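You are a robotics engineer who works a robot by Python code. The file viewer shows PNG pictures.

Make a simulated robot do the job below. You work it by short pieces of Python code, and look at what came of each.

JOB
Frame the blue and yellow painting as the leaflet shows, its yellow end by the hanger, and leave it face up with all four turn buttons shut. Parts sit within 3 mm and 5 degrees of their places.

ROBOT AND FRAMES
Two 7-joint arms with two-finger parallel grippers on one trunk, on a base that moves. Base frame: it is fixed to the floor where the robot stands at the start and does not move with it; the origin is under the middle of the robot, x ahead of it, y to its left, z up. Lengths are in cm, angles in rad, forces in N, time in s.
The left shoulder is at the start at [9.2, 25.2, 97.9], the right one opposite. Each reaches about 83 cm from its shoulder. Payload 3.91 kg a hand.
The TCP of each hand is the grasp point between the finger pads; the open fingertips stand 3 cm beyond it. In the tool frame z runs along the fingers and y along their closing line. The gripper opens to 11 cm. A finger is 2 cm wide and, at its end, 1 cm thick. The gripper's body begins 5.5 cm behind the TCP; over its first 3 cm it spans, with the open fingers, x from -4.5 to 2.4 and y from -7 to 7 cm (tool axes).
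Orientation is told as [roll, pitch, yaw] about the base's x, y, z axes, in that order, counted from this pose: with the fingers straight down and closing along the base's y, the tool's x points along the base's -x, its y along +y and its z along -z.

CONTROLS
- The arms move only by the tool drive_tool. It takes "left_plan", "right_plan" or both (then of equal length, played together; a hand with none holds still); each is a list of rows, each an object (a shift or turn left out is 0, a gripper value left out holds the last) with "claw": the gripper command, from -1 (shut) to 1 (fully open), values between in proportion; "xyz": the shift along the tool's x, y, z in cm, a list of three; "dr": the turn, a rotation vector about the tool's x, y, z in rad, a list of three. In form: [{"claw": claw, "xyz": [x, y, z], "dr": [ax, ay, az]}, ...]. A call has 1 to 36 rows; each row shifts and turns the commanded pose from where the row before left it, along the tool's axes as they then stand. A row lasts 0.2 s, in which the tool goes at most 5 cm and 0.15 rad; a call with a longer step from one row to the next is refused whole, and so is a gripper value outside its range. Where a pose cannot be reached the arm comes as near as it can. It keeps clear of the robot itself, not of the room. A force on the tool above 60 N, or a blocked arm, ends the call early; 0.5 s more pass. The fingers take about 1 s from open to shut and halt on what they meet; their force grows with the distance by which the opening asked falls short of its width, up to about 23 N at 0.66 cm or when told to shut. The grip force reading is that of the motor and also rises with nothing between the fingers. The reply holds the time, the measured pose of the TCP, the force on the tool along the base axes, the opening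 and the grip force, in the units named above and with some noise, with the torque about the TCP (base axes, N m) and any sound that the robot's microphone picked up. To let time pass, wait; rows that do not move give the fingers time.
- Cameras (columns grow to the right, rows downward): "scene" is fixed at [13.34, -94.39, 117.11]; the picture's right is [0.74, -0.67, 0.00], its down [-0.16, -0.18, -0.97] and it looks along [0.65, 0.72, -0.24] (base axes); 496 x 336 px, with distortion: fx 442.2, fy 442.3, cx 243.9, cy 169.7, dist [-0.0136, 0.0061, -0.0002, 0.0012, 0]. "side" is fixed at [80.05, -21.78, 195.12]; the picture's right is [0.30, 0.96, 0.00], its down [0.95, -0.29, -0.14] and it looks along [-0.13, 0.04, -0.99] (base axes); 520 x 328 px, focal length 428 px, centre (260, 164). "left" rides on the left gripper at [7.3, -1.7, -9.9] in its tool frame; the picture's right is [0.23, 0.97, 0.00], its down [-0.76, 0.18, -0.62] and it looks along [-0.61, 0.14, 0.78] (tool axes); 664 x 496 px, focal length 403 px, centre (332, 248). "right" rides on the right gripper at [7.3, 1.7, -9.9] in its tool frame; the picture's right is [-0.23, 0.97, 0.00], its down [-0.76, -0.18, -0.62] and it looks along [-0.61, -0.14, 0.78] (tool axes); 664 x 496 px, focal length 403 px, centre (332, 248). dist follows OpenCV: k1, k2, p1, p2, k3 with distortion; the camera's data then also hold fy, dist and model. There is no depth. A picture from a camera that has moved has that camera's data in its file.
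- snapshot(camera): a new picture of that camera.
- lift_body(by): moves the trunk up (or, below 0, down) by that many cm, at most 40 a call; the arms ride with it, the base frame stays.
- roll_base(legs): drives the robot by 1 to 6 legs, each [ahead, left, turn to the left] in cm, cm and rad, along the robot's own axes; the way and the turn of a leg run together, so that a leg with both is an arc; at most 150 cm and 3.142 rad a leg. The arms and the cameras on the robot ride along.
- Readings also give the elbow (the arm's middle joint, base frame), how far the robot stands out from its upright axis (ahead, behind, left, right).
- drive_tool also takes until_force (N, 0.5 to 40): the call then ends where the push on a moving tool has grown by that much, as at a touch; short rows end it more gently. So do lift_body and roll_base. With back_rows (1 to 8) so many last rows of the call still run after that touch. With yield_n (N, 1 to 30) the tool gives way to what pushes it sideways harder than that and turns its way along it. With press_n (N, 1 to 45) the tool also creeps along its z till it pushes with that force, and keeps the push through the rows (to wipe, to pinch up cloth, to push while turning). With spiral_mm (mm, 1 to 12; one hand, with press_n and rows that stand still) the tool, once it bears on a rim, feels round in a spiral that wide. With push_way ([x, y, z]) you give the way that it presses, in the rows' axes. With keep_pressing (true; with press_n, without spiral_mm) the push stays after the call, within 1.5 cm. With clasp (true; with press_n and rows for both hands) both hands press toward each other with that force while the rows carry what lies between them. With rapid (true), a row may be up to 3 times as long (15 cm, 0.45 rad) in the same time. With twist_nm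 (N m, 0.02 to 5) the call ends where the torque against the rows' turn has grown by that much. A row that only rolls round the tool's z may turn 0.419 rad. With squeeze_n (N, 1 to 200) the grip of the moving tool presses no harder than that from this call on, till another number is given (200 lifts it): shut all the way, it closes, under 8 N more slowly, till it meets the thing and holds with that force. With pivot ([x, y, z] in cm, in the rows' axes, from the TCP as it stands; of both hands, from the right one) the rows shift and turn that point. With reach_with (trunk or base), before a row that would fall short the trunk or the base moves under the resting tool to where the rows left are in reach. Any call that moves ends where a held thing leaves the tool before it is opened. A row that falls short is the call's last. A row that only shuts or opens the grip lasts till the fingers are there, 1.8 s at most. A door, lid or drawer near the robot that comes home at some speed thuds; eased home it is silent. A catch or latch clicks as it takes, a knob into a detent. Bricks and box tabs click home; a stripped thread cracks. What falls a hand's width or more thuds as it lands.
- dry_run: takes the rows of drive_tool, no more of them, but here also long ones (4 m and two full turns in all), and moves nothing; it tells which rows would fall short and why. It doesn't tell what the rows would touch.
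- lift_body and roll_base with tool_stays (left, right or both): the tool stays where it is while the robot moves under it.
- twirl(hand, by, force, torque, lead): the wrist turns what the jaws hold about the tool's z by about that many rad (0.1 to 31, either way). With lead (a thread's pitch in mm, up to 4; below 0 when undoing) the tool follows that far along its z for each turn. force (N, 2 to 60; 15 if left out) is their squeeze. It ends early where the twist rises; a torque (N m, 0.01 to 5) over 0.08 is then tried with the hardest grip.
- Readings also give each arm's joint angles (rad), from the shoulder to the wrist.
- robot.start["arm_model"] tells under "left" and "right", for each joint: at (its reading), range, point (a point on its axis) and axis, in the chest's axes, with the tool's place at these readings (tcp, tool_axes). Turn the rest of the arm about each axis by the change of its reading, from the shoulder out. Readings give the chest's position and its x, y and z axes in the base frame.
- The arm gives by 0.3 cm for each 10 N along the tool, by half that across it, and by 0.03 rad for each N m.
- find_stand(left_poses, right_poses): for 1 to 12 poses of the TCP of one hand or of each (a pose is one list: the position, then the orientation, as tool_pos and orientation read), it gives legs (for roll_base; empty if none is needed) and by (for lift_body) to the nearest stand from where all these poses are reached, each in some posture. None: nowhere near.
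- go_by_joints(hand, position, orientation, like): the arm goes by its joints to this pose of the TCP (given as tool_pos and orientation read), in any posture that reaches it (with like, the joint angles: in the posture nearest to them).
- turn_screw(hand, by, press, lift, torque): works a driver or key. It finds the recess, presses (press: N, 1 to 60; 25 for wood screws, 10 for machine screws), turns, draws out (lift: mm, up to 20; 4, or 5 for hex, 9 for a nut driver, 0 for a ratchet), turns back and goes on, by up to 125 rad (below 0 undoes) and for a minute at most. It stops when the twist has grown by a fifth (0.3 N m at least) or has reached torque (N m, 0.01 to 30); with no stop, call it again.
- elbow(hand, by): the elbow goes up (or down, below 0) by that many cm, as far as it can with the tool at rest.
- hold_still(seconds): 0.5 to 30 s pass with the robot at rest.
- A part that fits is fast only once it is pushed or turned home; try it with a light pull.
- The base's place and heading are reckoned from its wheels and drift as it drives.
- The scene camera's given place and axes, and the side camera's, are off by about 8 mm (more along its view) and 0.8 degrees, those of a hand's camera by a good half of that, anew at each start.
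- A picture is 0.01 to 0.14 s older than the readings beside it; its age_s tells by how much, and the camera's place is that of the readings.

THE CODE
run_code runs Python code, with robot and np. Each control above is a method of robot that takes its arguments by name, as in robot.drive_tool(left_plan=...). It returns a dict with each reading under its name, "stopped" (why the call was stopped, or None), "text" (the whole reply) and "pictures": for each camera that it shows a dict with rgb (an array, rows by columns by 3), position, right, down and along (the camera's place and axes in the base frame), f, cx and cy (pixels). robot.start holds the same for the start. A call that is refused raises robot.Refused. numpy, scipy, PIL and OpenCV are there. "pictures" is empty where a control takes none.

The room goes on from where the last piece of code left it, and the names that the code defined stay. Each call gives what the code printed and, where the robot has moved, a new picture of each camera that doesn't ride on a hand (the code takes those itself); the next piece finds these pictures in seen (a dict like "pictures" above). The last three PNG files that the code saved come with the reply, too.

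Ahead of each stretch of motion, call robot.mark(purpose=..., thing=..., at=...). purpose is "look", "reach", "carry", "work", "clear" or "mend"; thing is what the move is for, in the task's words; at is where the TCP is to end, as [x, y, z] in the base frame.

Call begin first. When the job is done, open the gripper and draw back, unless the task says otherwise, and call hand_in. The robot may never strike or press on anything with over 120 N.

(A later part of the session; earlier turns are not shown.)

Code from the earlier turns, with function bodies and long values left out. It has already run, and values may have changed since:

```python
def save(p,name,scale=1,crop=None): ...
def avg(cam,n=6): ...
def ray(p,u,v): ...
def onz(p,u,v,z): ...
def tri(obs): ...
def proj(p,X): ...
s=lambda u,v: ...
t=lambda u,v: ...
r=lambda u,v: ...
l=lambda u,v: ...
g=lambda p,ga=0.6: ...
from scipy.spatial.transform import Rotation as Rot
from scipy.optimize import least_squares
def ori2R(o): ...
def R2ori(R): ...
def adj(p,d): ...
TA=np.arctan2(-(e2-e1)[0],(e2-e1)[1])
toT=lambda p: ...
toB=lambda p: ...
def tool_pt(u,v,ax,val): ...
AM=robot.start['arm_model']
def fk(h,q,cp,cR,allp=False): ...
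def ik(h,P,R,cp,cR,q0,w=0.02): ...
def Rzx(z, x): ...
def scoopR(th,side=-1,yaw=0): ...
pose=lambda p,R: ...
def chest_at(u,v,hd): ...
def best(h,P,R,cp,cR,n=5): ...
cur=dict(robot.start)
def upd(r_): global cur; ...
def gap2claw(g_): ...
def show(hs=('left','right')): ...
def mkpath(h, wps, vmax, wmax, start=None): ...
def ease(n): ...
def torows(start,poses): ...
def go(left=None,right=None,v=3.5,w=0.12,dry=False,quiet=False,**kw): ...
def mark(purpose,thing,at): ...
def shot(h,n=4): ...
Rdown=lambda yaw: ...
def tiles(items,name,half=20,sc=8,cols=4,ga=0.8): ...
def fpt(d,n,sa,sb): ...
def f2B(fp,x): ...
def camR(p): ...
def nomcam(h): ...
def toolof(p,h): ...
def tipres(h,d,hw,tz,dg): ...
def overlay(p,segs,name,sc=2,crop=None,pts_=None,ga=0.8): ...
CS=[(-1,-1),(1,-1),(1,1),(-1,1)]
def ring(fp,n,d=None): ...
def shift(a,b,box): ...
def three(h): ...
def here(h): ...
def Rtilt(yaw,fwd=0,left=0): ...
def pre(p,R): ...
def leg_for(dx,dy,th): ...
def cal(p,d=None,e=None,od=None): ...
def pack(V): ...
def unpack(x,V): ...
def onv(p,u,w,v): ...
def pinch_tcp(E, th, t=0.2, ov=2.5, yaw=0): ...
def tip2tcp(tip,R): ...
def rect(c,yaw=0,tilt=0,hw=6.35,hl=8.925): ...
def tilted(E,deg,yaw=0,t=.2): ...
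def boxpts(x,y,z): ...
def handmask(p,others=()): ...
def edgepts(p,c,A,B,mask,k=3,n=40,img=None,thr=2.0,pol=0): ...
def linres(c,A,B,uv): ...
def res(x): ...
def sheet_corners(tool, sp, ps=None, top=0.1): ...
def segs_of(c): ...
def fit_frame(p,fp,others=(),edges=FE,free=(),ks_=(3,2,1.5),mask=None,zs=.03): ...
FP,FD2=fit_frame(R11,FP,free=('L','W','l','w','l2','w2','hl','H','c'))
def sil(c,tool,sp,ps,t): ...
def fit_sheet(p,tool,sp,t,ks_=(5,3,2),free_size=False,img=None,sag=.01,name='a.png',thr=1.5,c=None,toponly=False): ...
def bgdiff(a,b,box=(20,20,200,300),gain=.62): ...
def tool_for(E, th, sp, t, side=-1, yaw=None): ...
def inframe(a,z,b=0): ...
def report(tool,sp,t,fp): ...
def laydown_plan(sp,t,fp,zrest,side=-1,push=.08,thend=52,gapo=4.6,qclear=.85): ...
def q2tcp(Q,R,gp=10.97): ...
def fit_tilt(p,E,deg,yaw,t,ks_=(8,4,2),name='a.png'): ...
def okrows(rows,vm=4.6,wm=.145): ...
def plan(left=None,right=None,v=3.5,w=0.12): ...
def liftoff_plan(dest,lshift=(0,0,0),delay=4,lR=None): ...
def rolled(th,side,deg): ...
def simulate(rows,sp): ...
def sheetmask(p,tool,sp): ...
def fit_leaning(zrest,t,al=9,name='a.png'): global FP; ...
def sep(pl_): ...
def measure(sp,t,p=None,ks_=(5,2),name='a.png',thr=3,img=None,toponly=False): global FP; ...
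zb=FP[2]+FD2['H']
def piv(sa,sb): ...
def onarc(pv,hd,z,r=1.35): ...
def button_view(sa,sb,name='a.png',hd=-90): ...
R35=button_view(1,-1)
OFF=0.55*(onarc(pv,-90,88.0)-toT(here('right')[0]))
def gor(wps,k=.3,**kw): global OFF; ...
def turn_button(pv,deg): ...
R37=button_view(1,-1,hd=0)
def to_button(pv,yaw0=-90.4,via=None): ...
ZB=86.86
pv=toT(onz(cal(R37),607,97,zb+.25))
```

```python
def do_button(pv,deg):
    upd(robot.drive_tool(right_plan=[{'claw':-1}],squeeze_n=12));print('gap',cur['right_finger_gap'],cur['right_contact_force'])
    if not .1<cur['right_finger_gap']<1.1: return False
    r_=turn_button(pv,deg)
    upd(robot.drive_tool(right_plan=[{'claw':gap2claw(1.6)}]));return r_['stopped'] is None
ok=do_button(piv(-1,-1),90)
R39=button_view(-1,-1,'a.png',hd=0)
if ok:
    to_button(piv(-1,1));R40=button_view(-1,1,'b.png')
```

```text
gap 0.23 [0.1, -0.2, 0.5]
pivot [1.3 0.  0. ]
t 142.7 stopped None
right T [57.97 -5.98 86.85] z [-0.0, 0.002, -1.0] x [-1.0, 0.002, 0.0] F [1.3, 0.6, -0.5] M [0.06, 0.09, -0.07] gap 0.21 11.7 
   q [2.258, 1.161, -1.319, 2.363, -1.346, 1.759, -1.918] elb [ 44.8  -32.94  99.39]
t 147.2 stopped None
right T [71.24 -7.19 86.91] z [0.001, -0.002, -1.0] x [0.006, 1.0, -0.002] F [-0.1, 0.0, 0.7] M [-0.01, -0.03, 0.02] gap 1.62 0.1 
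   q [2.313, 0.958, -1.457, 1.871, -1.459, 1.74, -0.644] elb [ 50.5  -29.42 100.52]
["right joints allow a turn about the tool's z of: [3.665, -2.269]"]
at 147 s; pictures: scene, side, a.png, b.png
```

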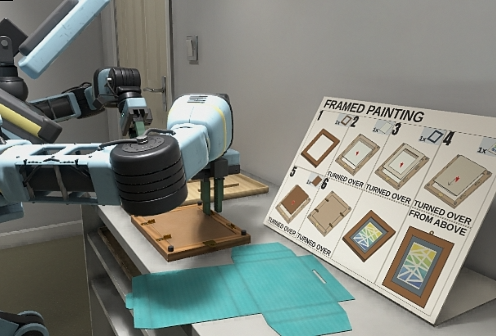

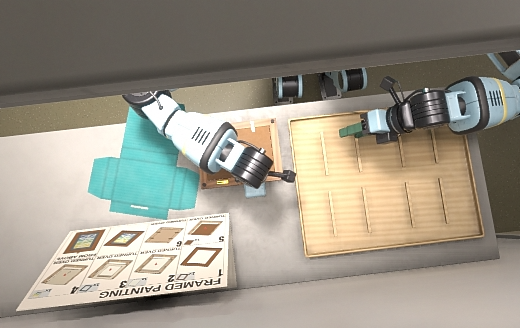

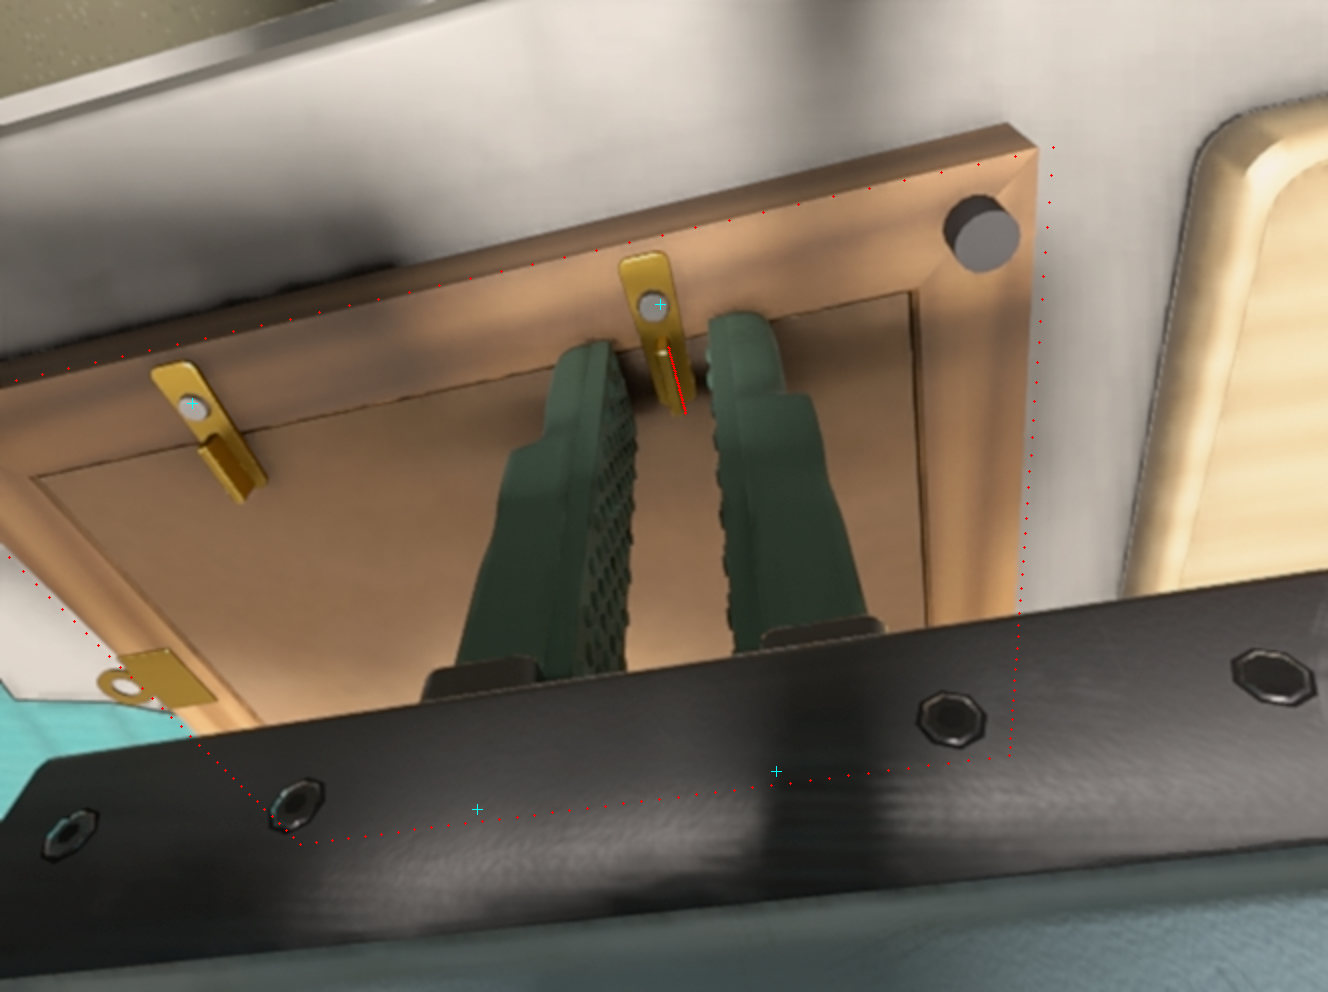

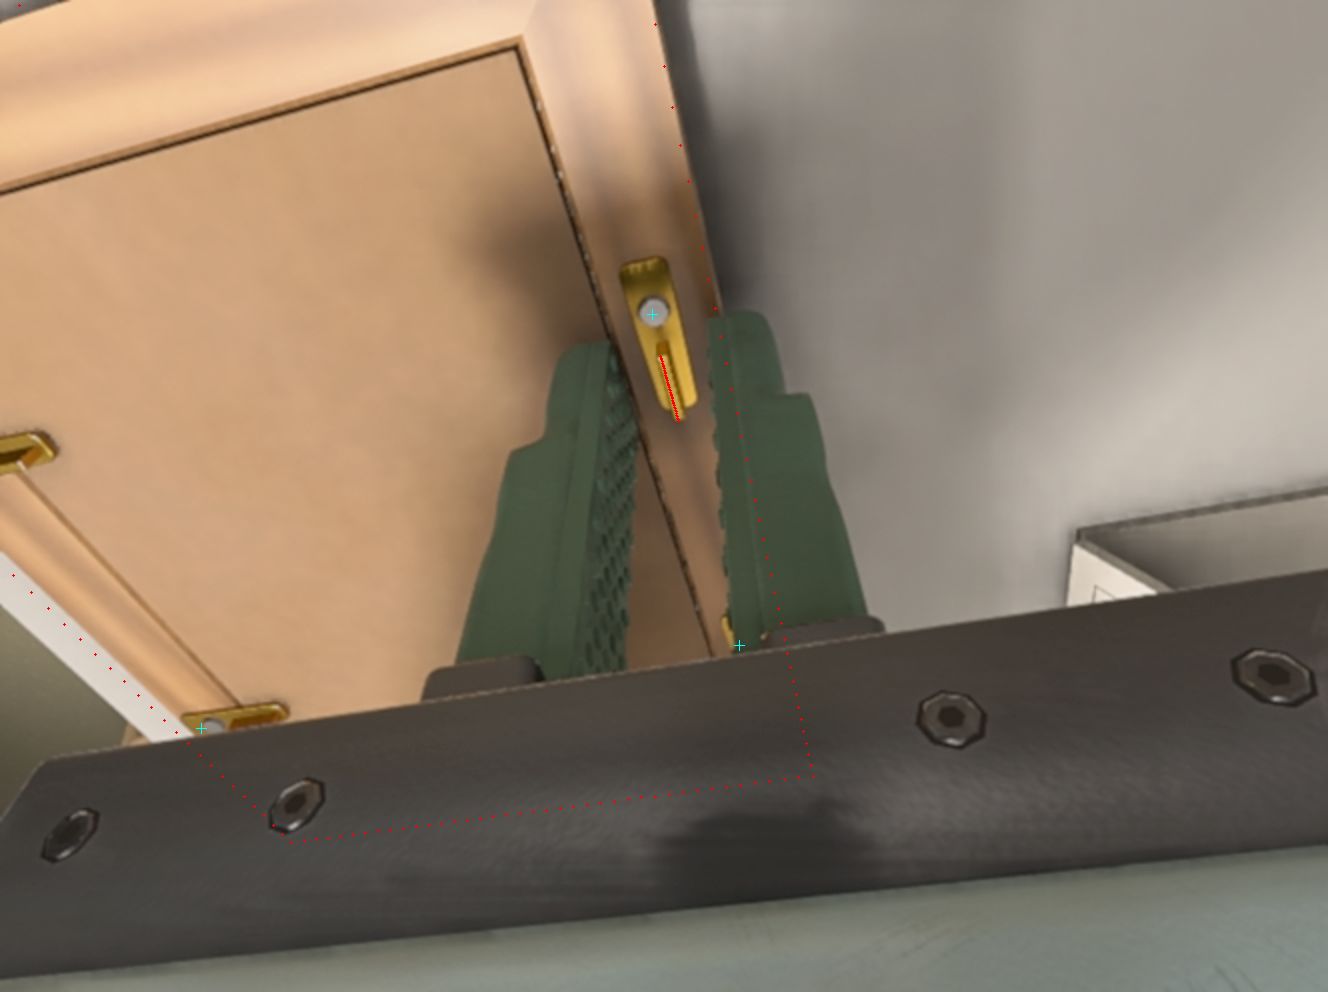

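```python
ok=do_button(piv(-1,1),-90)
R41=button_view(-1,1,'a.png',hd=-180)
ZB=86.83
if ok:
    to_button(piv(1,1));R42=button_view(1,1,'b.png')
```

```text
gap 0.18 [-0.2, 0.1, 1.1]
pivot [1.24 0.   0.  ]
t 150.9 stopped None
right T [70.14 -5.89 86.89] z [0.005, 0.001, -1.0] x [1.0, -0.013, 0.005] F [1.5, 0.4, 0.1] M [0.01, -0.02, 0.0] gap 0.2 13.0 
   q [2.335, 0.956, -1.485, 1.922, -1.442, 1.717, 0.986] elb [ 50.61 -29.52 100.95]
t 155.1 stopped None
right T [ 71.09 -16.27  86.92] z [0.001, 0.0, -1.0] x [0.01, 1.0, 0.0] F [-0.3, 0.4, -0.7] M [0.01, 0.02, -0.02] gap 1.56 0.0 
   q [2.29, 1.136, -1.431, 1.806, -1.489, 1.766, -0.885] elb [ 45.41 -32.89  99.92]
["right joints allow a turn about the tool's z of: [3.84, -2.094]"]
at 155 s; pictures: scene, side, a.png, b.png
```

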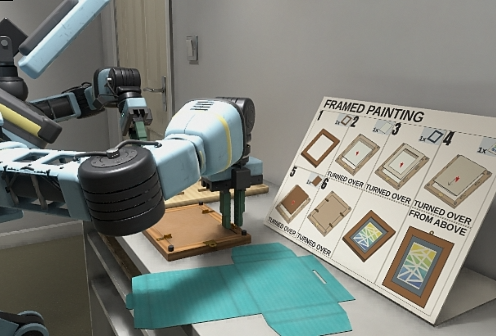

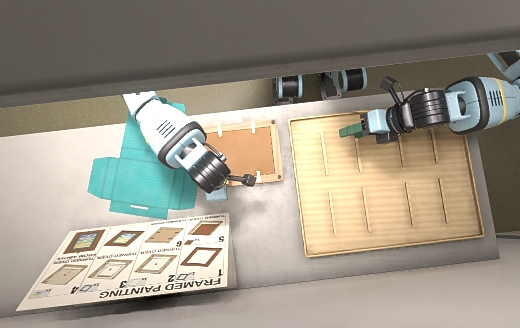

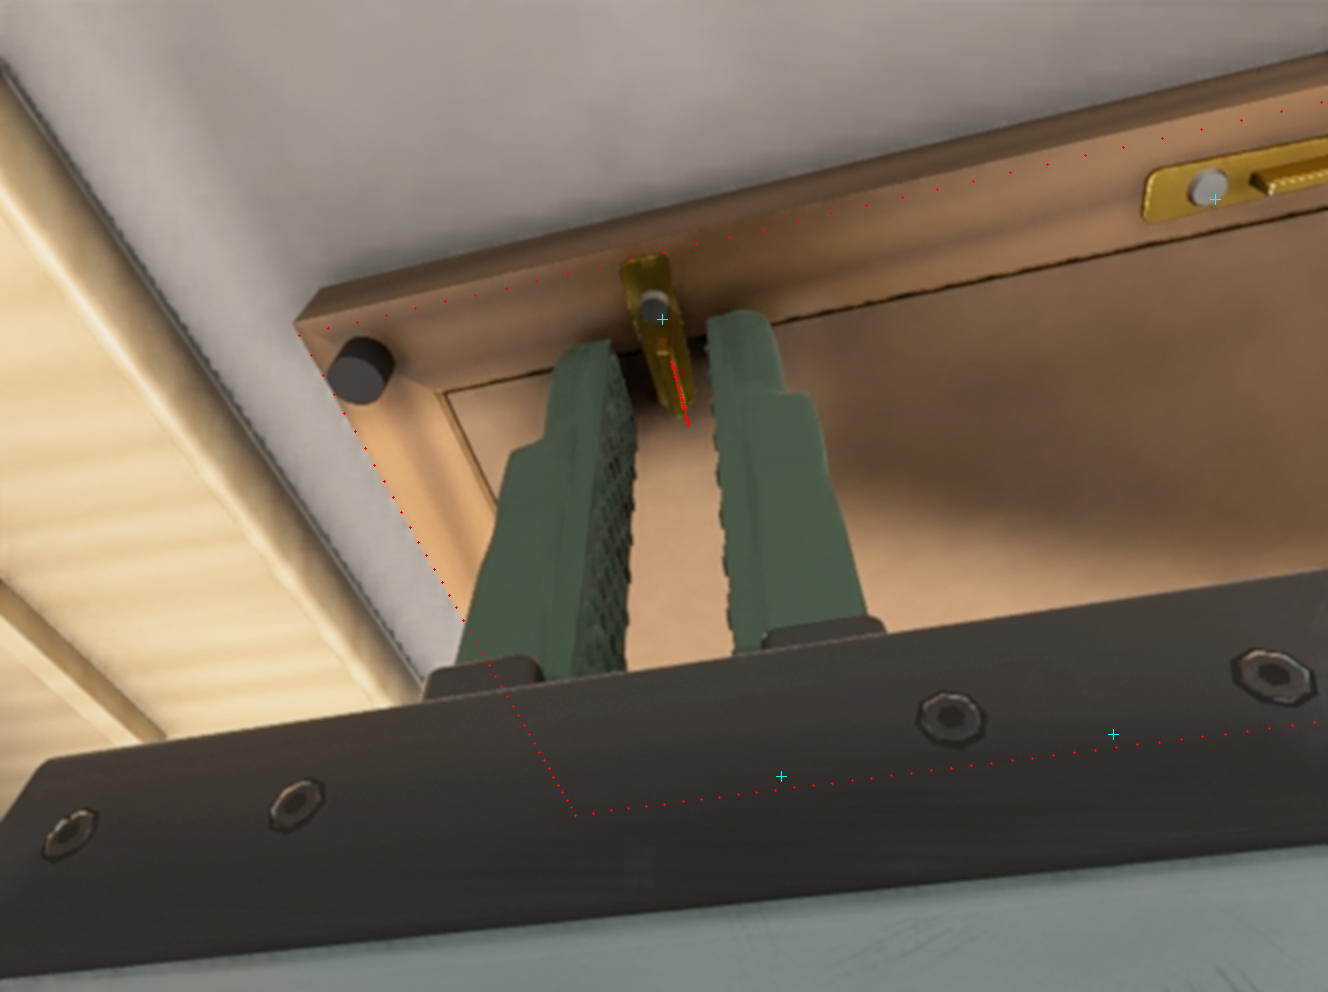

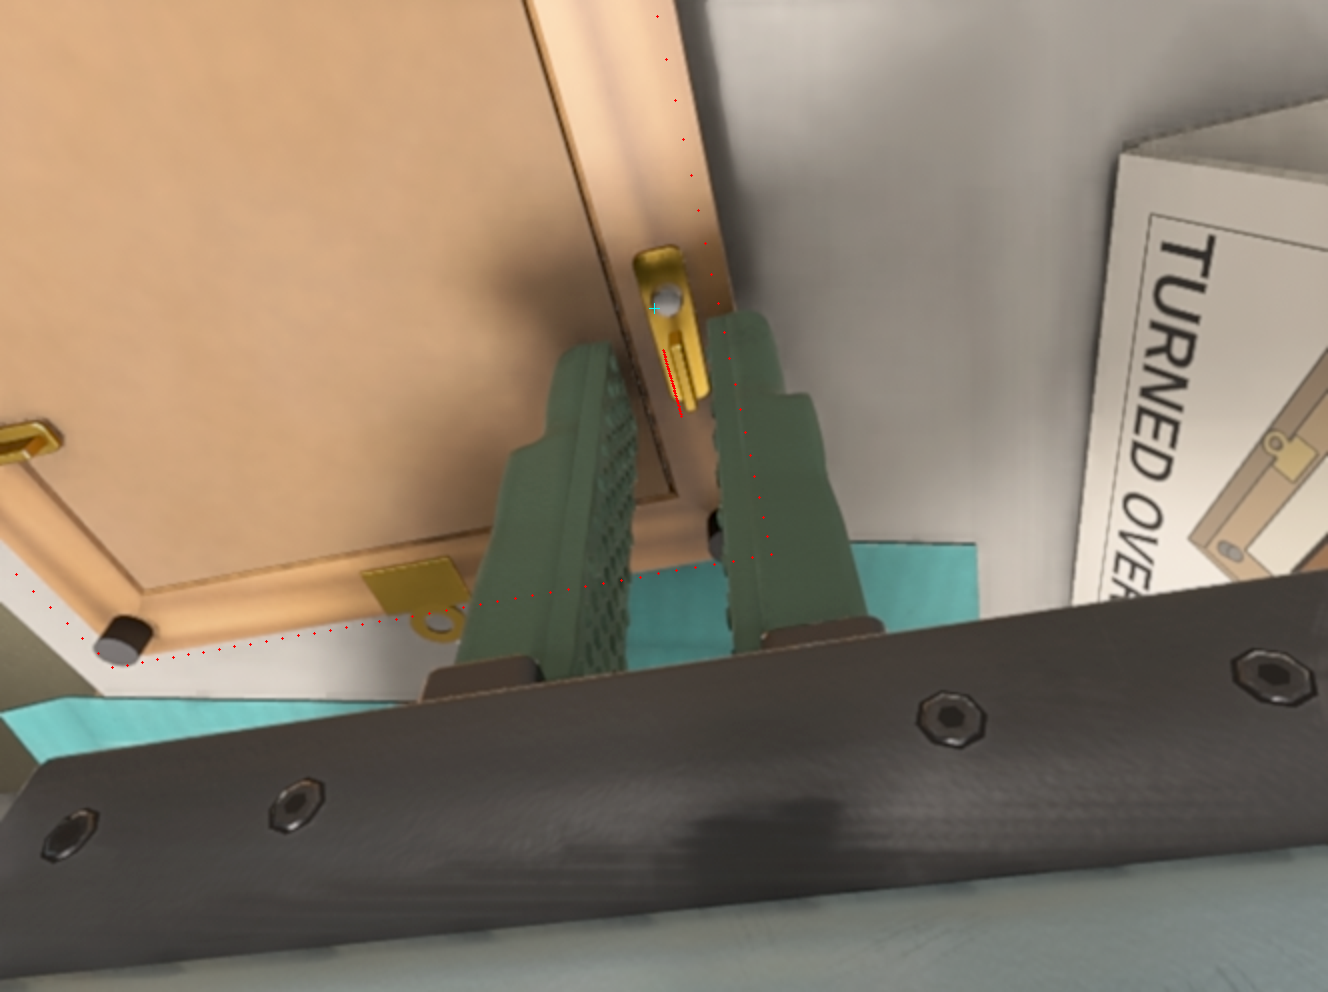

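```python
pv=toT(onz(cal(R42),333,150.3,zb+.25));P,R=here('right');loc=R.T@(toB(pv)-P);print(pv,loc)
upd(robot.drive_tool(right_plan=[{'xyz':[0.1,float(loc[1]),0.03],'claw':gap2claw(1.2)},{'claw':-1}],squeeze_n=12));show(['right'])
if .1<cur['right_finger_gap']<1.1:
    turn_button(pv,-90)
    upd(robot.drive_tool(right_plan=[{'claw':gap2claw(1.6)}]))
R43=button_view(1,1,'a.png',hd=-180)
# candidates for the turn-over
RH=lambda th,side:Rzx([np.cos(np.radians(th)),0,-np.sin(np.radians(th))],[0,side,0])
for stand in[(-2,21,0),(-8,21,0),(-2,0,0),(2,-12,0)]:
    cp,cR=chest_at(*stand);print(stand)
    for p,R in[([48.4,-10.4,82.9],RH(0,1)),([48.4,-10.4,82.9],RH(0,-1)),([42,-10.4,82.9],RH(0,1)),([52,-10.4,104],RH(45,1)),([55,-10.4,90],RH(25,-1)),([55,-10.4,87],RH(50,-1))]:
        q,e,m,el=best('right',toB(p),R,cp,cR,3);print(p,q,round(e,3),round(m,2),el)
```

```text
[ 71.35 -14.87  83.86] [1.4  0.24 3.05]
t 156.5 stopped None
right T [ 71.31 -16.27  86.96] z [0.002, 0.001, -1.0] x [0.006, 1.0, 0.001] F [-0.3, 0.1, -0.4] M [-0.03, 0.01, 0.03] gap 0.19 12.1 
   q [2.29, 1.131, -1.429, 1.798, -1.491, 1.766, -0.894] elb [ 46.19 -32.68  99.68]
pivot [1.39 0.   0.  ]
t 159.4 stopped None
right T [ 69.96 -14.84  86.95] z [0.001, -0.005, -1.0] x [1.0, -0.007, 0.001] F [-1.0, -1.0, 2.6] M [-0.07, 0.0, -0.04] gap 0.19 11.7 
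   q [2.316, 1.138, -1.463, 1.866, -1.473, 1.752, 0.742] elb [ 45.53 -32.59 100.22]
(-2, 21, 0)
[48.4, -10.4, 82.9] [ 2.24  1.31 -2.25  2.45 -0.66 -1.27 -2.72] 0.003 0.06 [ 18.03 -35.77  96.32]
[48.4, -10.4, 82.9] [ 2.75  1.28 -2.32  2.51 -2.86  1.18 -3.  ] 2.897 0.0 [ 18.46 -35.37 102.2 ]
[42, -10.4, 82.9] [ 2.01  1.43 -2.2   2.51 -0.96 -1.3  -2.68] 0.77 0.0 [ 13.93 -36.76  94.73]
[52, -10.4, 104] [ 2.49  1.13 -1.24  2.09 -1.82  1.56 -0.65] 0.001 0.42 [ 23.03 -33.11 103.44]
[55, -10.4, 90] [ 2.08  1.28 -1.42  2.32 -2.63  1.11  2.85] 0.008 0.15 [ 19.51 -35.24  96.77]
[55, -10.4, 87] [ 2.46  1.17 -1.74  2.13  1.08 -1.19 -0.5 ] 0.001 0.38 [ 22.55 -33.7  101.24]
(-8, 21, 0)
[48.4, -10.4, 82.9] [ 2.26  1.2  -2.18  2.27  2.58  1.19  0.47] 0.003 0.24 [ 15.69 -34.29  96.83]
[48.4, -10.4, 82.9] [ 2.62  1.17 -2.2   2.32 -2.86  1.09 -3.  ] 2.741 0.0 [ 15.85 -33.92 102.29]
[42, -10.4, 82.9] [ 2.23  1.32 -2.25  2.46 -0.67 -1.27 -2.72] 0.003 0.05 [ 11.74 -35.86  96.25]
[52, -10.4, 104] [ 2.47  1.02 -1.28  1.88 -1.88  1.49 -0.74] 0.0 0.5 [ 20.21 -31.08 103.72]
[55, -10.4, 90] [ 2.93  1.   -2.45  2.1  -2.69  0.82 -3.  ] 0.01 0.0 [ 17.71 -31.04 109.07]
[55, -10.4, 87] [ 2.97  0.79 -2.57  2.01 -2.31  0.76 -3.  ] 1.352 0.0 [ 20.97 -26.59 112.95]
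(-2, 0, 0)
[48.4, -10.4, 82.9] [ 2.65 -0.02 -2.57  2.34 -2.86  1.96  1.15] 0.082 0.0 [ 38.48 -22.92 109.63]
[48.4, -10.4, 82.9] [ 2.24  0.41 -2.19  2.34 -0.22 -1.98  0.48] 0.005 0.03 [ 38.83 -36.11  97.17]
[42, -10.4, 82.9] [ 2.77 -0.32 -2.57  2.49 -2.5   2.01  1.51] 0.361 0.0 [ 34.94 -13.18 112.32]
[52, -10.4, 104] [ 2.62  0.55 -1.39  2.   -1.88  1.68 -0.17] 0.001 0.33 [ 34.55 -40.13 110.12]
[55, -10.4, 90] [ 2.7   0.48 -2.08  2.22 -2.53  1.39 -2.72] 0.002 0.27 [ 35.09 -38.26 111.01]
[55, -10.4, 87] [ 2.78  0.46 -2.1   2.04 -1.98  1.12 -3.  ] 0.008 0.0 [ 34.2  -37.6  113.31]
(2, -12, 0)
[48.4, -10.4, 82.9] [ 2.63 -0.34 -2.34  2.16 -2.55  2.01  1.14] 0.006 0.0 [ 40.16 -24.08 108.42]
[48.4, -10.4, 82.9] [ 2.63 -0.34 -2.34  2.15 -2.55  2.01 -2.01] 0.006 0.0 [ 40.16 -24.07 108.41]
[42, -10.4, 82.9] [ 0.06 -0.4  -0.89  2.26  1.66  0.54 -0.94] 0.029 0.0 [ -3.59 -22.02  72.11]
[52, -10.4, 104] [ 2.69  0.2  -1.43  1.87 -1.84  1.73  0.05] 0.002 0.27 [ 40.51 -40.98 113.63]
[55, -10.4, 90] [ 2.64  0.11 -1.93  2.08 -2.38  1.59 -2.62] 0.001 0.32 [ 42.05 -38.13 110.89]
[55, -10.4, 87] [ 2.63  0.17 -1.86  1.93 -1.96  1.37 -2.87] 0.004 0.13 [ 42.11 -39.93 110.47]
at 160 s; pictures: scene, side, a.png
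```

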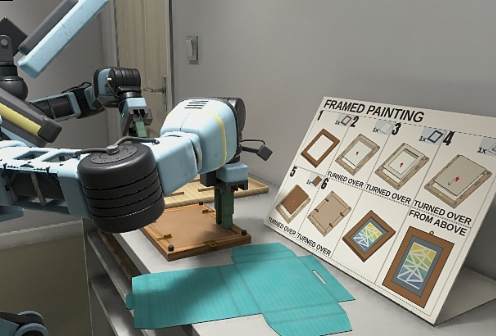

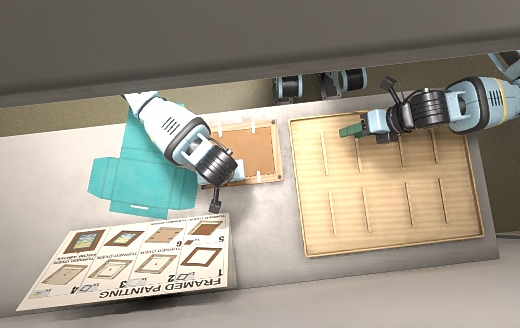

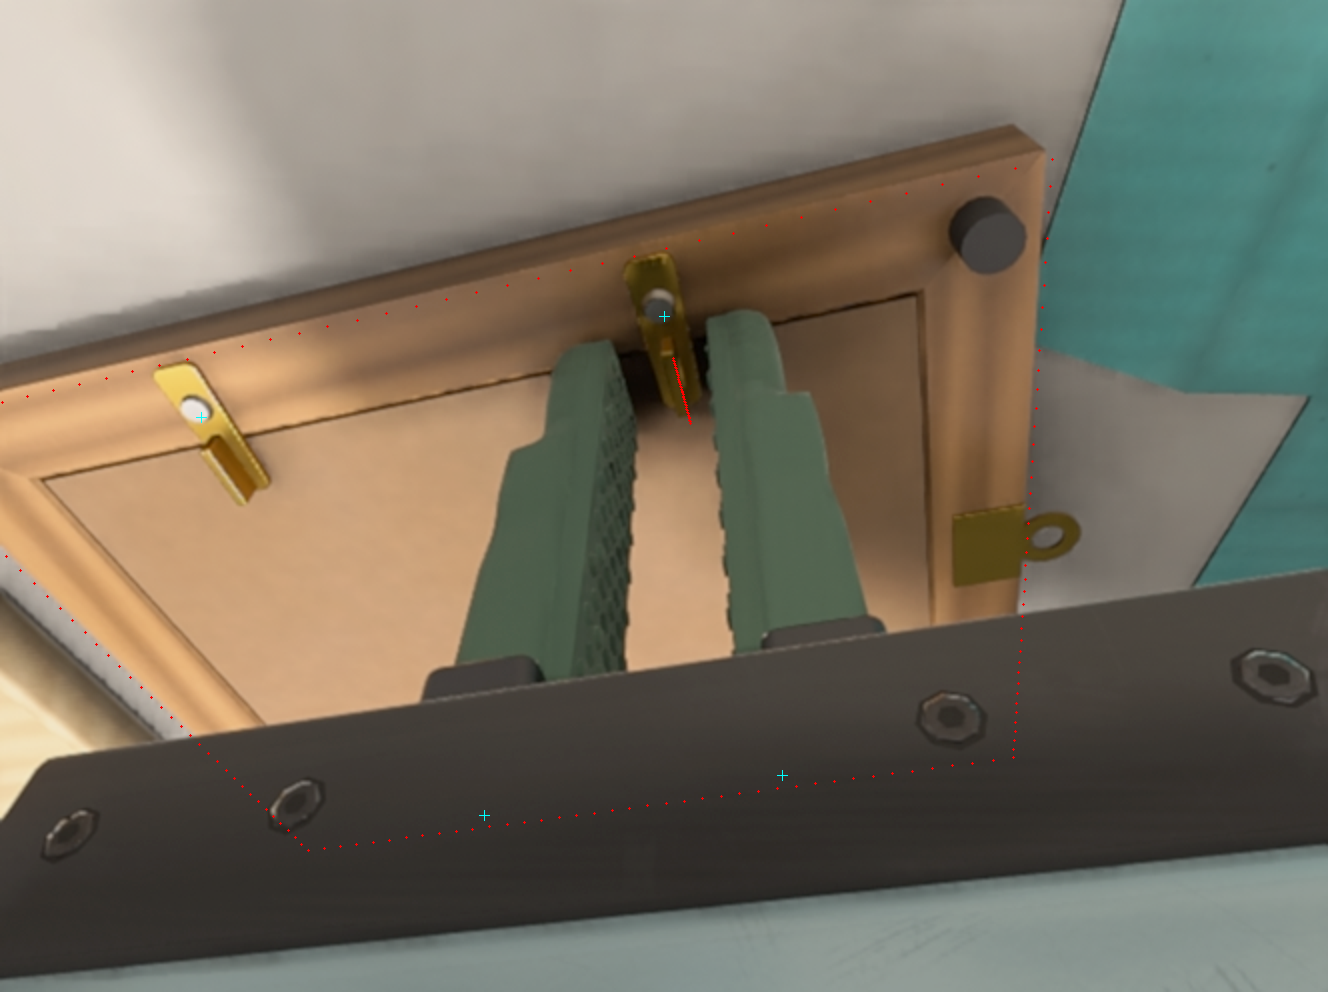

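```python
bx=cur['robot x, y, heading'];S_now=toT([bx[0],bx[1],0]);print(S_now,bx[2]-TA)
def Rz_(a): return Rot.from_euler('z',np.radians(a)).as_matrix()
vc=-10.4
seqL=[([44,vc,90],RH(24,-1)),([46,vc,86.5],RH(22,-1)),([48,vc,90],RH(22,-1)),([53,vc+1,101],RH(50,-1)),([59,vc+2,106],RH(78,-1)),([63,vc+4,106],Rdown(135)),([65,vc+5,104],scoopR(72,1)),([65.5,vc+6,96],scoopR(40,1)),([65.5,vc+6,91],scoopR(28,1)),([65.5,vc+8,87],scoopR(50,1))]
def track(h,seq,stand):
    cp,cR=chest_at(*stand);q=np.array(cur[h+'_joint angles']);P,R=fk(h,q,cp,cR);R=Rot.from_matrix(R).as_matrix();rg=np.array(AM[h]['range'])
    for p,R2_ in seq:
        rv=Rot.from_matrix(R.T@R2_).as_rotvec()
        for a in(.25,.5,.75,1):
            q0=q.copy();Pt=P+(toB(p)-P)*a;Rt=R@Rot.from_rotvec(rv*a).as_matrix()
            def f(q):
                p_,r_=fk(h,q,cp,cR);m=np.minimum(q-rg[:,0],rg[:,1]-q)
                return np.r_[(p_-Pt)/3,Rot.from_matrix(r_@Rt.T).as_rotvec()*6,.05*(q-q0),.1*np.maximum(0,.3-m)]
            s_=least_squares(f,np.clip(q0,rg[:,0]+1e-3,rg[:,1]-1e-3),bounds=(rg[:,0],rg[:,1]),max_nfev=15);q=s_.x
        P,R=toB(p),R2_;print('  ',p,q,round(float(np.linalg.norm(s_.fun[:6])),3),np.minimum(q-rg[:,0],rg[:,1]-q).min().round(2),toT(fk(h,q,cp,cR,True)[2][3]))
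for stand in[(-3,-15,0),(-4,-22,0),(-6,-28,0)]:
    print(stand);track('left',seqL,stand)
```

```text
[20.12 21.5   0.  ] -0.0032010718289385842
(-3, -15, 0)
   [44, -10.4, 90] [ 2.39  0.31 -1.72  2.4  -2.55  1.93  0.39] 0.001 0.08 [ 38.43  17.59 103.23]
   [46, -10.4, 86.5] [ 2.59  0.22 -2.03  2.34 -2.56  1.74  0.66] 0.0 0.17 [ 37.54  14.91 108.74]
   [48, -10.4, 90] [ 2.66  0.27 -1.98  2.3  -2.49  1.66  0.57] 0.0 0.21 [ 36.35  16.47 111.08]
   [53, -9.4, 101] [ 2.68  0.41 -1.57  1.85 -1.8   1.54 -0.13] 0.0 0.28 [ 34.57  20.66 112.31]
   [59, -8.4, 106] [ 2.69  0.17 -1.52  1.03 -1.39  1.78 -0.68] 0.0 0.22 [ 35.8   12.95 113.34]
   [63, -6.4, 106] [ 2.68 -0.17 -1.78  0.19 -1.2   1.95 -0.4 ] 0.177 0.06 [ 35.4    1.77 111.94]
   [65, -5.4, 104] [ 2.63 -0.03 -1.78  0.26 -0.94  1.81  0.39] 0.002 0.2 [ 36.87   6.33 110.78]
   [65.5, -4.4, 96] [ 2.38  0.44 -1.56  0.91 -0.72  1.32  0.44] 0.0 0.59 [ 37.26  21.56 103.2 ]
   [65.5, -4.4, 91] [ 2.2   0.5  -1.47  0.98 -0.63  1.19  0.3 ] 0.0 0.76 [36.85 23.69 97.87]
   [65.5, -2.4000000000000004, 87] [ 2.32  0.46 -1.66  0.98 -0.84  1.26  0.42] 0.0 0.65 [ 37.28  22.31 100.86]
(-4, -22, 0)
   [44, -10.4, 90] [ 2.28  0.59 -1.64  2.51 -2.67  1.87  0.21] 0.066 0.0 [34.55 19.23 99.71]
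   [46, -10.4, 86.5] [ 2.56  0.5  -2.07  2.46 -2.71  1.68  0.53] 0.001 0.05 [ 34.47  16.82 106.84]
   [48, -10.4, 90] [ 2.69  0.51 -2.07  2.41 -2.6   1.56  0.5 ] 0.0 0.1 [ 32.83  17.28 110.56]
   [53, -9.4, 101] [ 2.69  0.6  -1.59  1.92 -1.79  1.5  -0.24] 0.0 0.27 [ 31.16  19.61 111.28]
   [59, -8.4, 106] [ 2.69  0.33 -1.55  1.1  -1.39  1.78 -0.77] 0.0 0.23 [ 34.06  11.04 112.99]
   [63, -6.4, 106] [ 2.68 -0.06 -1.84  0.2  -1.19  1.96 -0.51] 0.049 0.05 [ 35.18  -1.51 112.06]
   [65, -5.4, 104] [ 2.62  0.05 -1.85  0.2  -0.91  1.85  0.25] 0.048 0.15 [ 36.2    1.94 110.49]
   [65.5, -4.4, 96] [ 2.4   0.49 -1.62  0.78 -0.65  1.44  0.3 ] 0.0 0.56 [ 35.58  16.13 103.53]
   [65.5, -4.4, 91] [ 2.23  0.55 -1.53  0.83 -0.54  1.34  0.18] 0.0 0.66 [35.19 18.08 98.59]
   [65.5, -2.4000000000000004, 87] [ 2.33  0.52 -1.72  0.86 -0.77  1.36  0.26] 0.0 0.63 [ 35.51  17.1  101.09]
(-6, -28, 0)
   [44, -10.4, 90] [ 2.11  0.83 -1.46  2.51 -2.72  1.71 -0.03] 0.294 0.0 [27.76 19.85 95.7 ]
   [46, -10.4, 86.5] [ 2.38  0.82 -1.92  2.48 -2.86  1.56  0.25] 0.002 0.0 [ 27.93  19.56 101.02]
   [48, -10.4, 90] [ 2.63  0.78 -2.05  2.42 -2.71  1.44  0.31] 0.001 0.09 [ 27.23  18.65 107.07]
   [53, -9.4, 101] [ 2.7   0.74 -1.62  1.91 -1.79  1.44 -0.39] 0.0 0.27 [ 26.83  17.58 110.07]
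   [59, -8.4, 106] [ 2.69  0.4  -1.58  1.04 -1.4   1.78 -0.92] 0.0 0.23 [ 31.48   7.52 112.58]
   [63, -6.4, 106] [ 2.67  0.03 -1.84  0.19 -1.24  1.93 -0.62] 0.334 0.08 [ 33.59  -4.58 111.85]
   [65, -5.4, 104] [ 2.62  0.14 -1.83  0.19 -0.97  1.83  0.16] 0.492 0.15 [ 34.28  -1.07 110.25]
   [65.5, -4.4, 96] [ 2.38  0.3  -1.58  0.2  -0.69  1.75  0.06] 0.025 0.17 [ 35.51   4.19 103.27]
   [65.5, -4.4, 91] [ 2.23  0.4  -1.48  0.35 -0.58  1.65  0.01] 0.0 0.31 [35.03  7.58 98.72]
   [65.5, -2.4000000000000004, 87] [ 2.29  0.43 -1.66  0.48 -0.79  1.57  0.06] 0.0 0.44 [ 34.7    8.36 100.13]
at 160 s; pictures: none, as the robot has not moved
```

```python
Rpu=Rtilt(-180.3,12,0)
p0=toT(here('right')[0])
mark('reach','frame',tip2tcp([74.4,-10.4,82.85],Rpu))
wps=[(p0+[0,0,1.7],None,1.6),(tip2tcp([74.3,-10.5,85.3],Rpu),Rpu,4.6),(tip2tcp([74.4,-10.4,82.85],Rpu),Rpu,4.6)]
go(right=wps+[(tip2tcp([65.95,-10.4,82.85],Rpu),Rpu)],v=1.2,dry=True)
go(right=wps,v=1.1,squeeze_n=200)
R44=shot('right',6);save(R44,'a.png',1.5)
```

```text
every row is in reach
t 162.5 stopped None
right T [ 73.89 -10.35  85.75] z [0.206, 0.005, -0.979] x [0.979, -0.002, 0.206] F [0.2, -0.5, 0.2] M [-0.01, 0.0, -0.02] gap 4.56 0.1 
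   q [2.299, 1.061, -1.482, 1.915, -1.63, 1.569, 0.848] elb [ 47.8  -31.71  99.86]
["right joints allow a turn about the tool's z of: [2.094, -3.84]"]
at 163 s; pictures: scene, side, a.png
```

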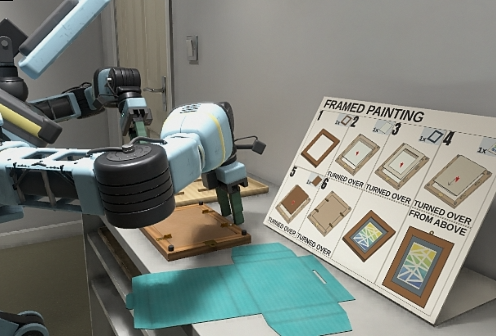

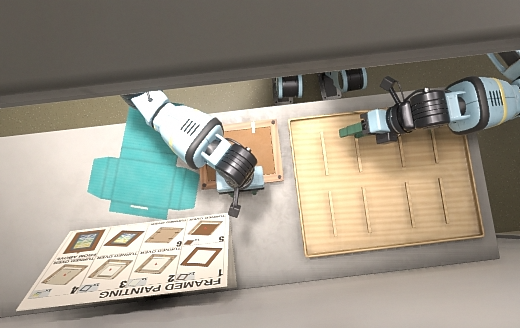

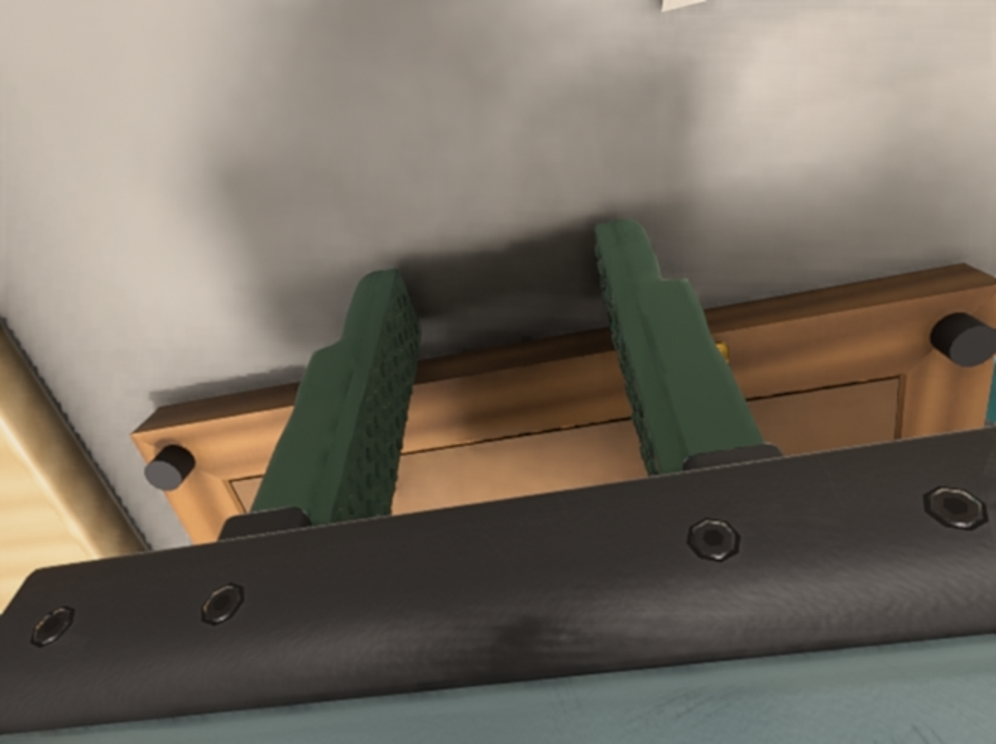

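```python
e_=tip2tcp([65.95,-10.4,82.85],Rpu)
mark('work','frame',e_)
go(right=[(e_,Rpu)],v=.75)
T2=avg('side');R45=shot('right',6)
FPp=np.array([56.4,-10.35,82.15,-np.pi/2-.005])
overlay(cal(R45),ring(FPp,'ot',FD2),'a.png',1.5)
ST2=np.array([-2.5,-17,0]);dS=S_now-ST2
def rel(seq): return [(np.array(w_[0])+dS,)+tuple(w_[1:]) for w_ in seq]
seqL=[([46.5,vc,96],RH(26,-1),11),([46,vc,87.5],RH(22,-1)),([50.5,vc,86.7],RH(22,-1)),([49.9,vc,89],RH(22,-1)),([50.5,vc,97],RH(38,-1)),([52,vc+1,104],RH(65,-1)),([55.5,vc+3,105.5],Rzx([.22,-.22,-1],[1,-1,0])),([60,vc+4.5,103.5],scoopR(65,1)),([65,vc+6,96],scoopR(38,1)),([65.5,vc+6,91],scoopR(28,1)),([65.5,vc+6,87.5],scoopR(50,1))]
rows=torows(here('left'),[(toB(w_[0]),w_[1],None) for w_ in rel(seqL)])
print(robot.dry_run(left_plan=rows)['text'])
track('left',[w_[:2] for w_ in seqL],(-2.5,-17,0))
```

```text
t 165.6 stopped None
right T [ 65.2  -10.53  85.9 ] z [0.209, 0.002, -0.978] x [0.978, -0.012, 0.209] F [1.1, -1.3, 0.7] M [-0.01, 0.0, -0.03] gap 4.56 0.0 
   q [2.29, 1.248, -1.429, 2.239, -1.593, 1.606, 0.995] elb [ 42.04 -34.6   99.36]
["right joints allow a turn about the tool's z of: [1.92, -4.014]"]
every row is in reach
   [46.5, -10.4, 96] [ 2.47  0.43 -1.55  2.36 -2.39  1.85  0.23] 0.001 0.15 [ 37.22  19.42 105.93]
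   [46, -10.4, 87.5] [ 2.57  0.31 -2.    2.41 -2.58  1.77  0.6 ] 0.0 0.11 [ 37.69  15.74 108.15]
   [50.5, -10.4, 86.7] [ 2.63  0.3  -2.1   2.28 -2.6   1.59  0.61] 0.0 0.24 [ 37.11  15.67 109.8 ]
   [49.9, -10.4, 89] [ 2.68  0.32 -2.06  2.3  -2.54  1.59  0.58] 0.0 0.21 [ 36.4   16.26 111.11]
   [50.5, -10.4, 97] [ 2.69  0.46 -1.69  2.15 -2.06  1.53  0.15] 0.0 0.28 [ 34.62  20.29 111.92]
   [52, -9.4, 104] [ 2.68  0.41 -1.45  1.68 -1.53  1.7  -0.3 ] 0.0 0.29 [ 34.97  18.78 112.42]
   [55.5, -7.4, 105.5] [ 2.62  0.44 -1.39  1.4  -1.32  1.68  0.26] 0.0 0.33 [ 35.39  19.62 110.88]
   [60, -5.9, 103.5] [ 2.53  0.4  -1.4   1.06 -1.12  1.67  0.8 ] 0.0 0.34 [ 36.83  18.39 108.41]
   [65, -4.4, 96] [ 2.23  0.49 -1.23  1.   -0.96  1.4   0.53] 0.0 0.6 [37.39 21.53 99.31]
   [65.5, -4.4, 91] [ 2.06  0.52 -1.16  1.01 -0.88  1.3   0.4 ] 0.0 0.7 [36.82 22.42 94.49]
   [65.5, -4.4, 87.5] [ 2.18  0.47 -1.35  1.01 -1.11  1.37  0.52] 0.0 0.64 [37.79 20.65 97.57]
at 166 s; pictures: scene, side, a.png
```

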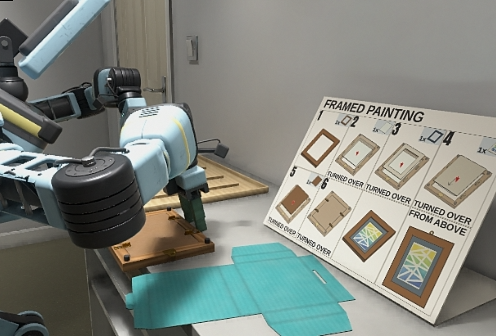

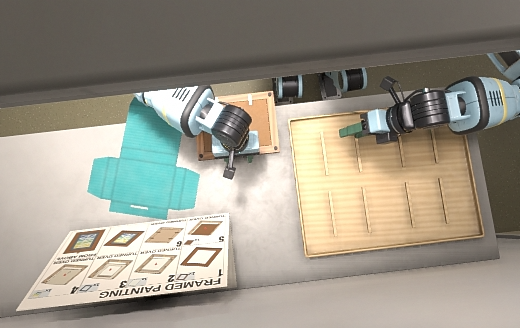

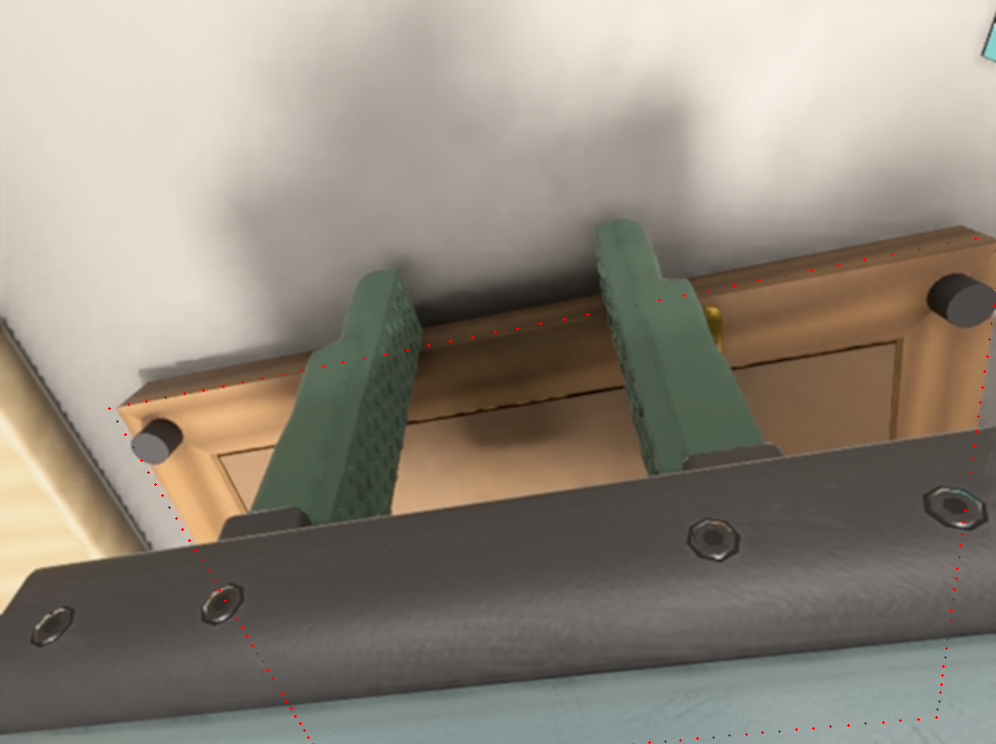

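```python
print('stool feet',[toT(onz(cal(R35),u/2,v/2,0)) for u,v in[(314,535),(195,605),(325,697),(443,640)]])
lw=rel(seqL[:1]);p0=toT(here('right')[0])
rw=[(p0+[1.2,0,1.6],None),(p0+[2,0,11],None)]
tx=robot.dry_run(**plan(lw,rw,v=2))['text'];print(tx,lw[0][0])
if tx.startswith('every'):
    mark('reach','frame',[50.5,vc,86.7])
    go(lw,rw,v=2,w=.125);print(cur['stands out'])
    T3=avg('side',8);save(T3,'a.png',8,(180,80,300,175))
```

```text
stool feet [array([-17.5 , -81.11,   0.  ]), array([-46.13, -91.47,   0.  ]), array([ -36.54, -120.53,    0.  ]), array([  -7.23, -109.93,    0.  ])]
every row is in reach [69.12 28.1  96.  ]
t 169.3 stopped None
left T [69.07 28.1  95.96] z [0.9, 0.002, -0.435] x [0.002, -1.0, 0.001] F [-0.6, 0.2, 0.0] M [0.0, 0.0, -0.03] gap 10.86 0.0 
   q [2.541, 0.438, -1.625, 2.363, -2.361, 1.799, 0.286] elb [ 59.29  57.79 108.04]
right T [ 67.11 -10.59  96.81] z [0.208, 0.003, -0.978] x [0.978, -0.011, 0.208] F [0.0, -0.2, -0.1] M [-0.01, -0.02, 0.0] gap 4.56 0.1 
   q [2.501, 1.126, -1.349, 2.037, -1.403, 1.812, 0.941] elb [ 45.43 -32.53 103.54]
["left joints allow a turn about the tool's z of: [3.491, -2.967]", "right joints allow a turn about the tool's z of: [2.094, -3.84]"]
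[54.6, 32.2, 43.0, 61.1]
at 169 s; pictures: scene, side, a.png
```

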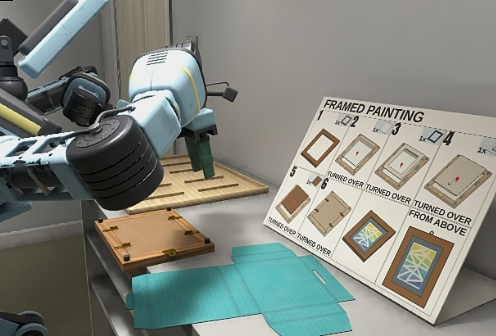

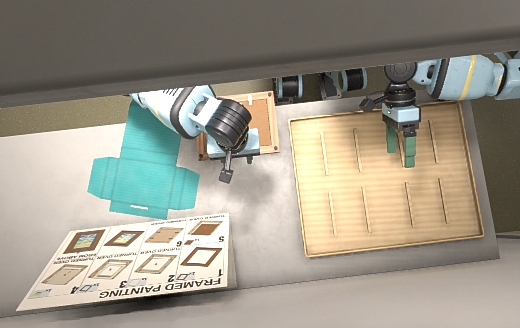

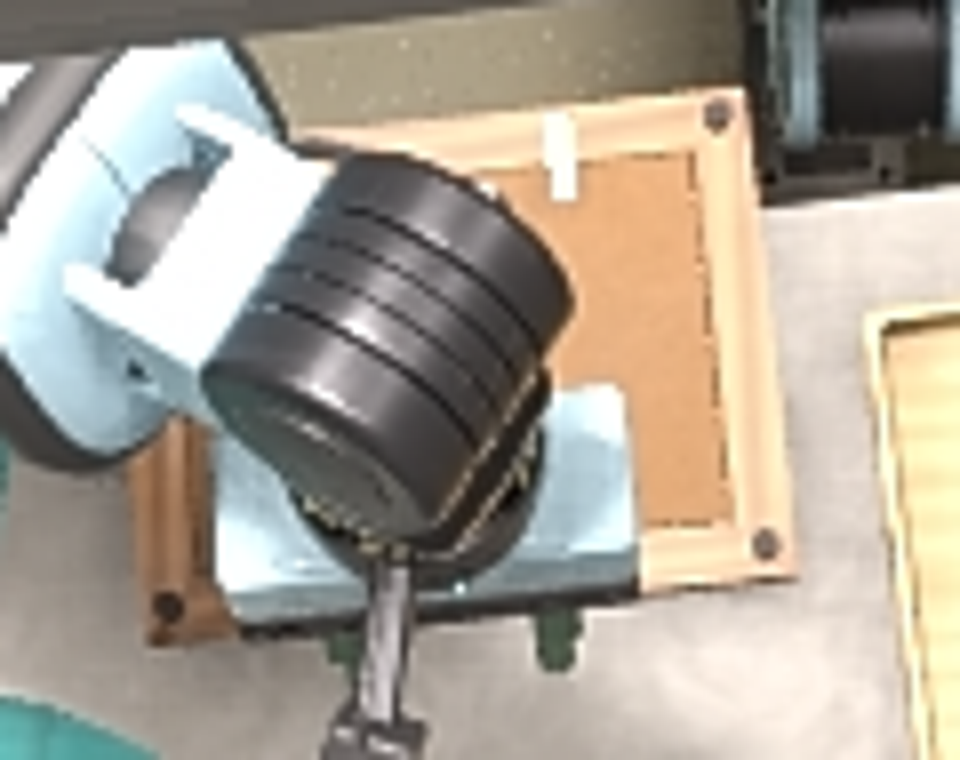

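```python
d_=Rot.from_euler('z',-cur['robot x, y, heading'][2]).apply(toB(-dS))
upd(robot.roll_base(legs=[[float(d_[0]),float(d_[1]),0.0]]));show();print(cur['robot x, y, heading'])
L27=shot('left',8)
FPp=np.array([56.4,-10.45,82.1,-np.pi/2-.008])
overlay(cal(L27),ring(FPp,'ot',FD2)+[(toB([51.96,-40,82.1]),toB([51.96,30,82.1]))],'a.png',2,pts_=[f2B(FPp,fpt(FD2,n,*s_)) for s_ in CS for n in('sc','ft')])
T4=avg('side',8);save(T4,'b.png',8,(180,80,300,175))
```

```text
t 173.2 stopped None
left T [46.33 -9.7  96.04] z [0.9, 0.006, -0.436] x [0.007, -1.0, 0.0] F [-0.2, 0.5, 0.7] M [0.0, 0.02, -0.02] gap 10.86 0.2 
   q [2.541, 0.438, -1.623, 2.363, -2.36, 1.798, 0.283] elb [ 36.27  19.84 107.84]
right T [ 44.61 -48.34  96.84] z [0.208, 0.002, -0.978] x [0.978, -0.004, 0.208] F [0.1, 0.1, 0.6] M [-0.03, 0.03, 0.0] gap 4.56 0.2 
   q [2.501, 1.126, -1.351, 2.037, -1.405, 1.812, 0.942] elb [ 22.97 -70.48 103.54]
[-5.91, -15.68, -0.181]
at 173 s; pictures: scene, side, a.png, b.png
```

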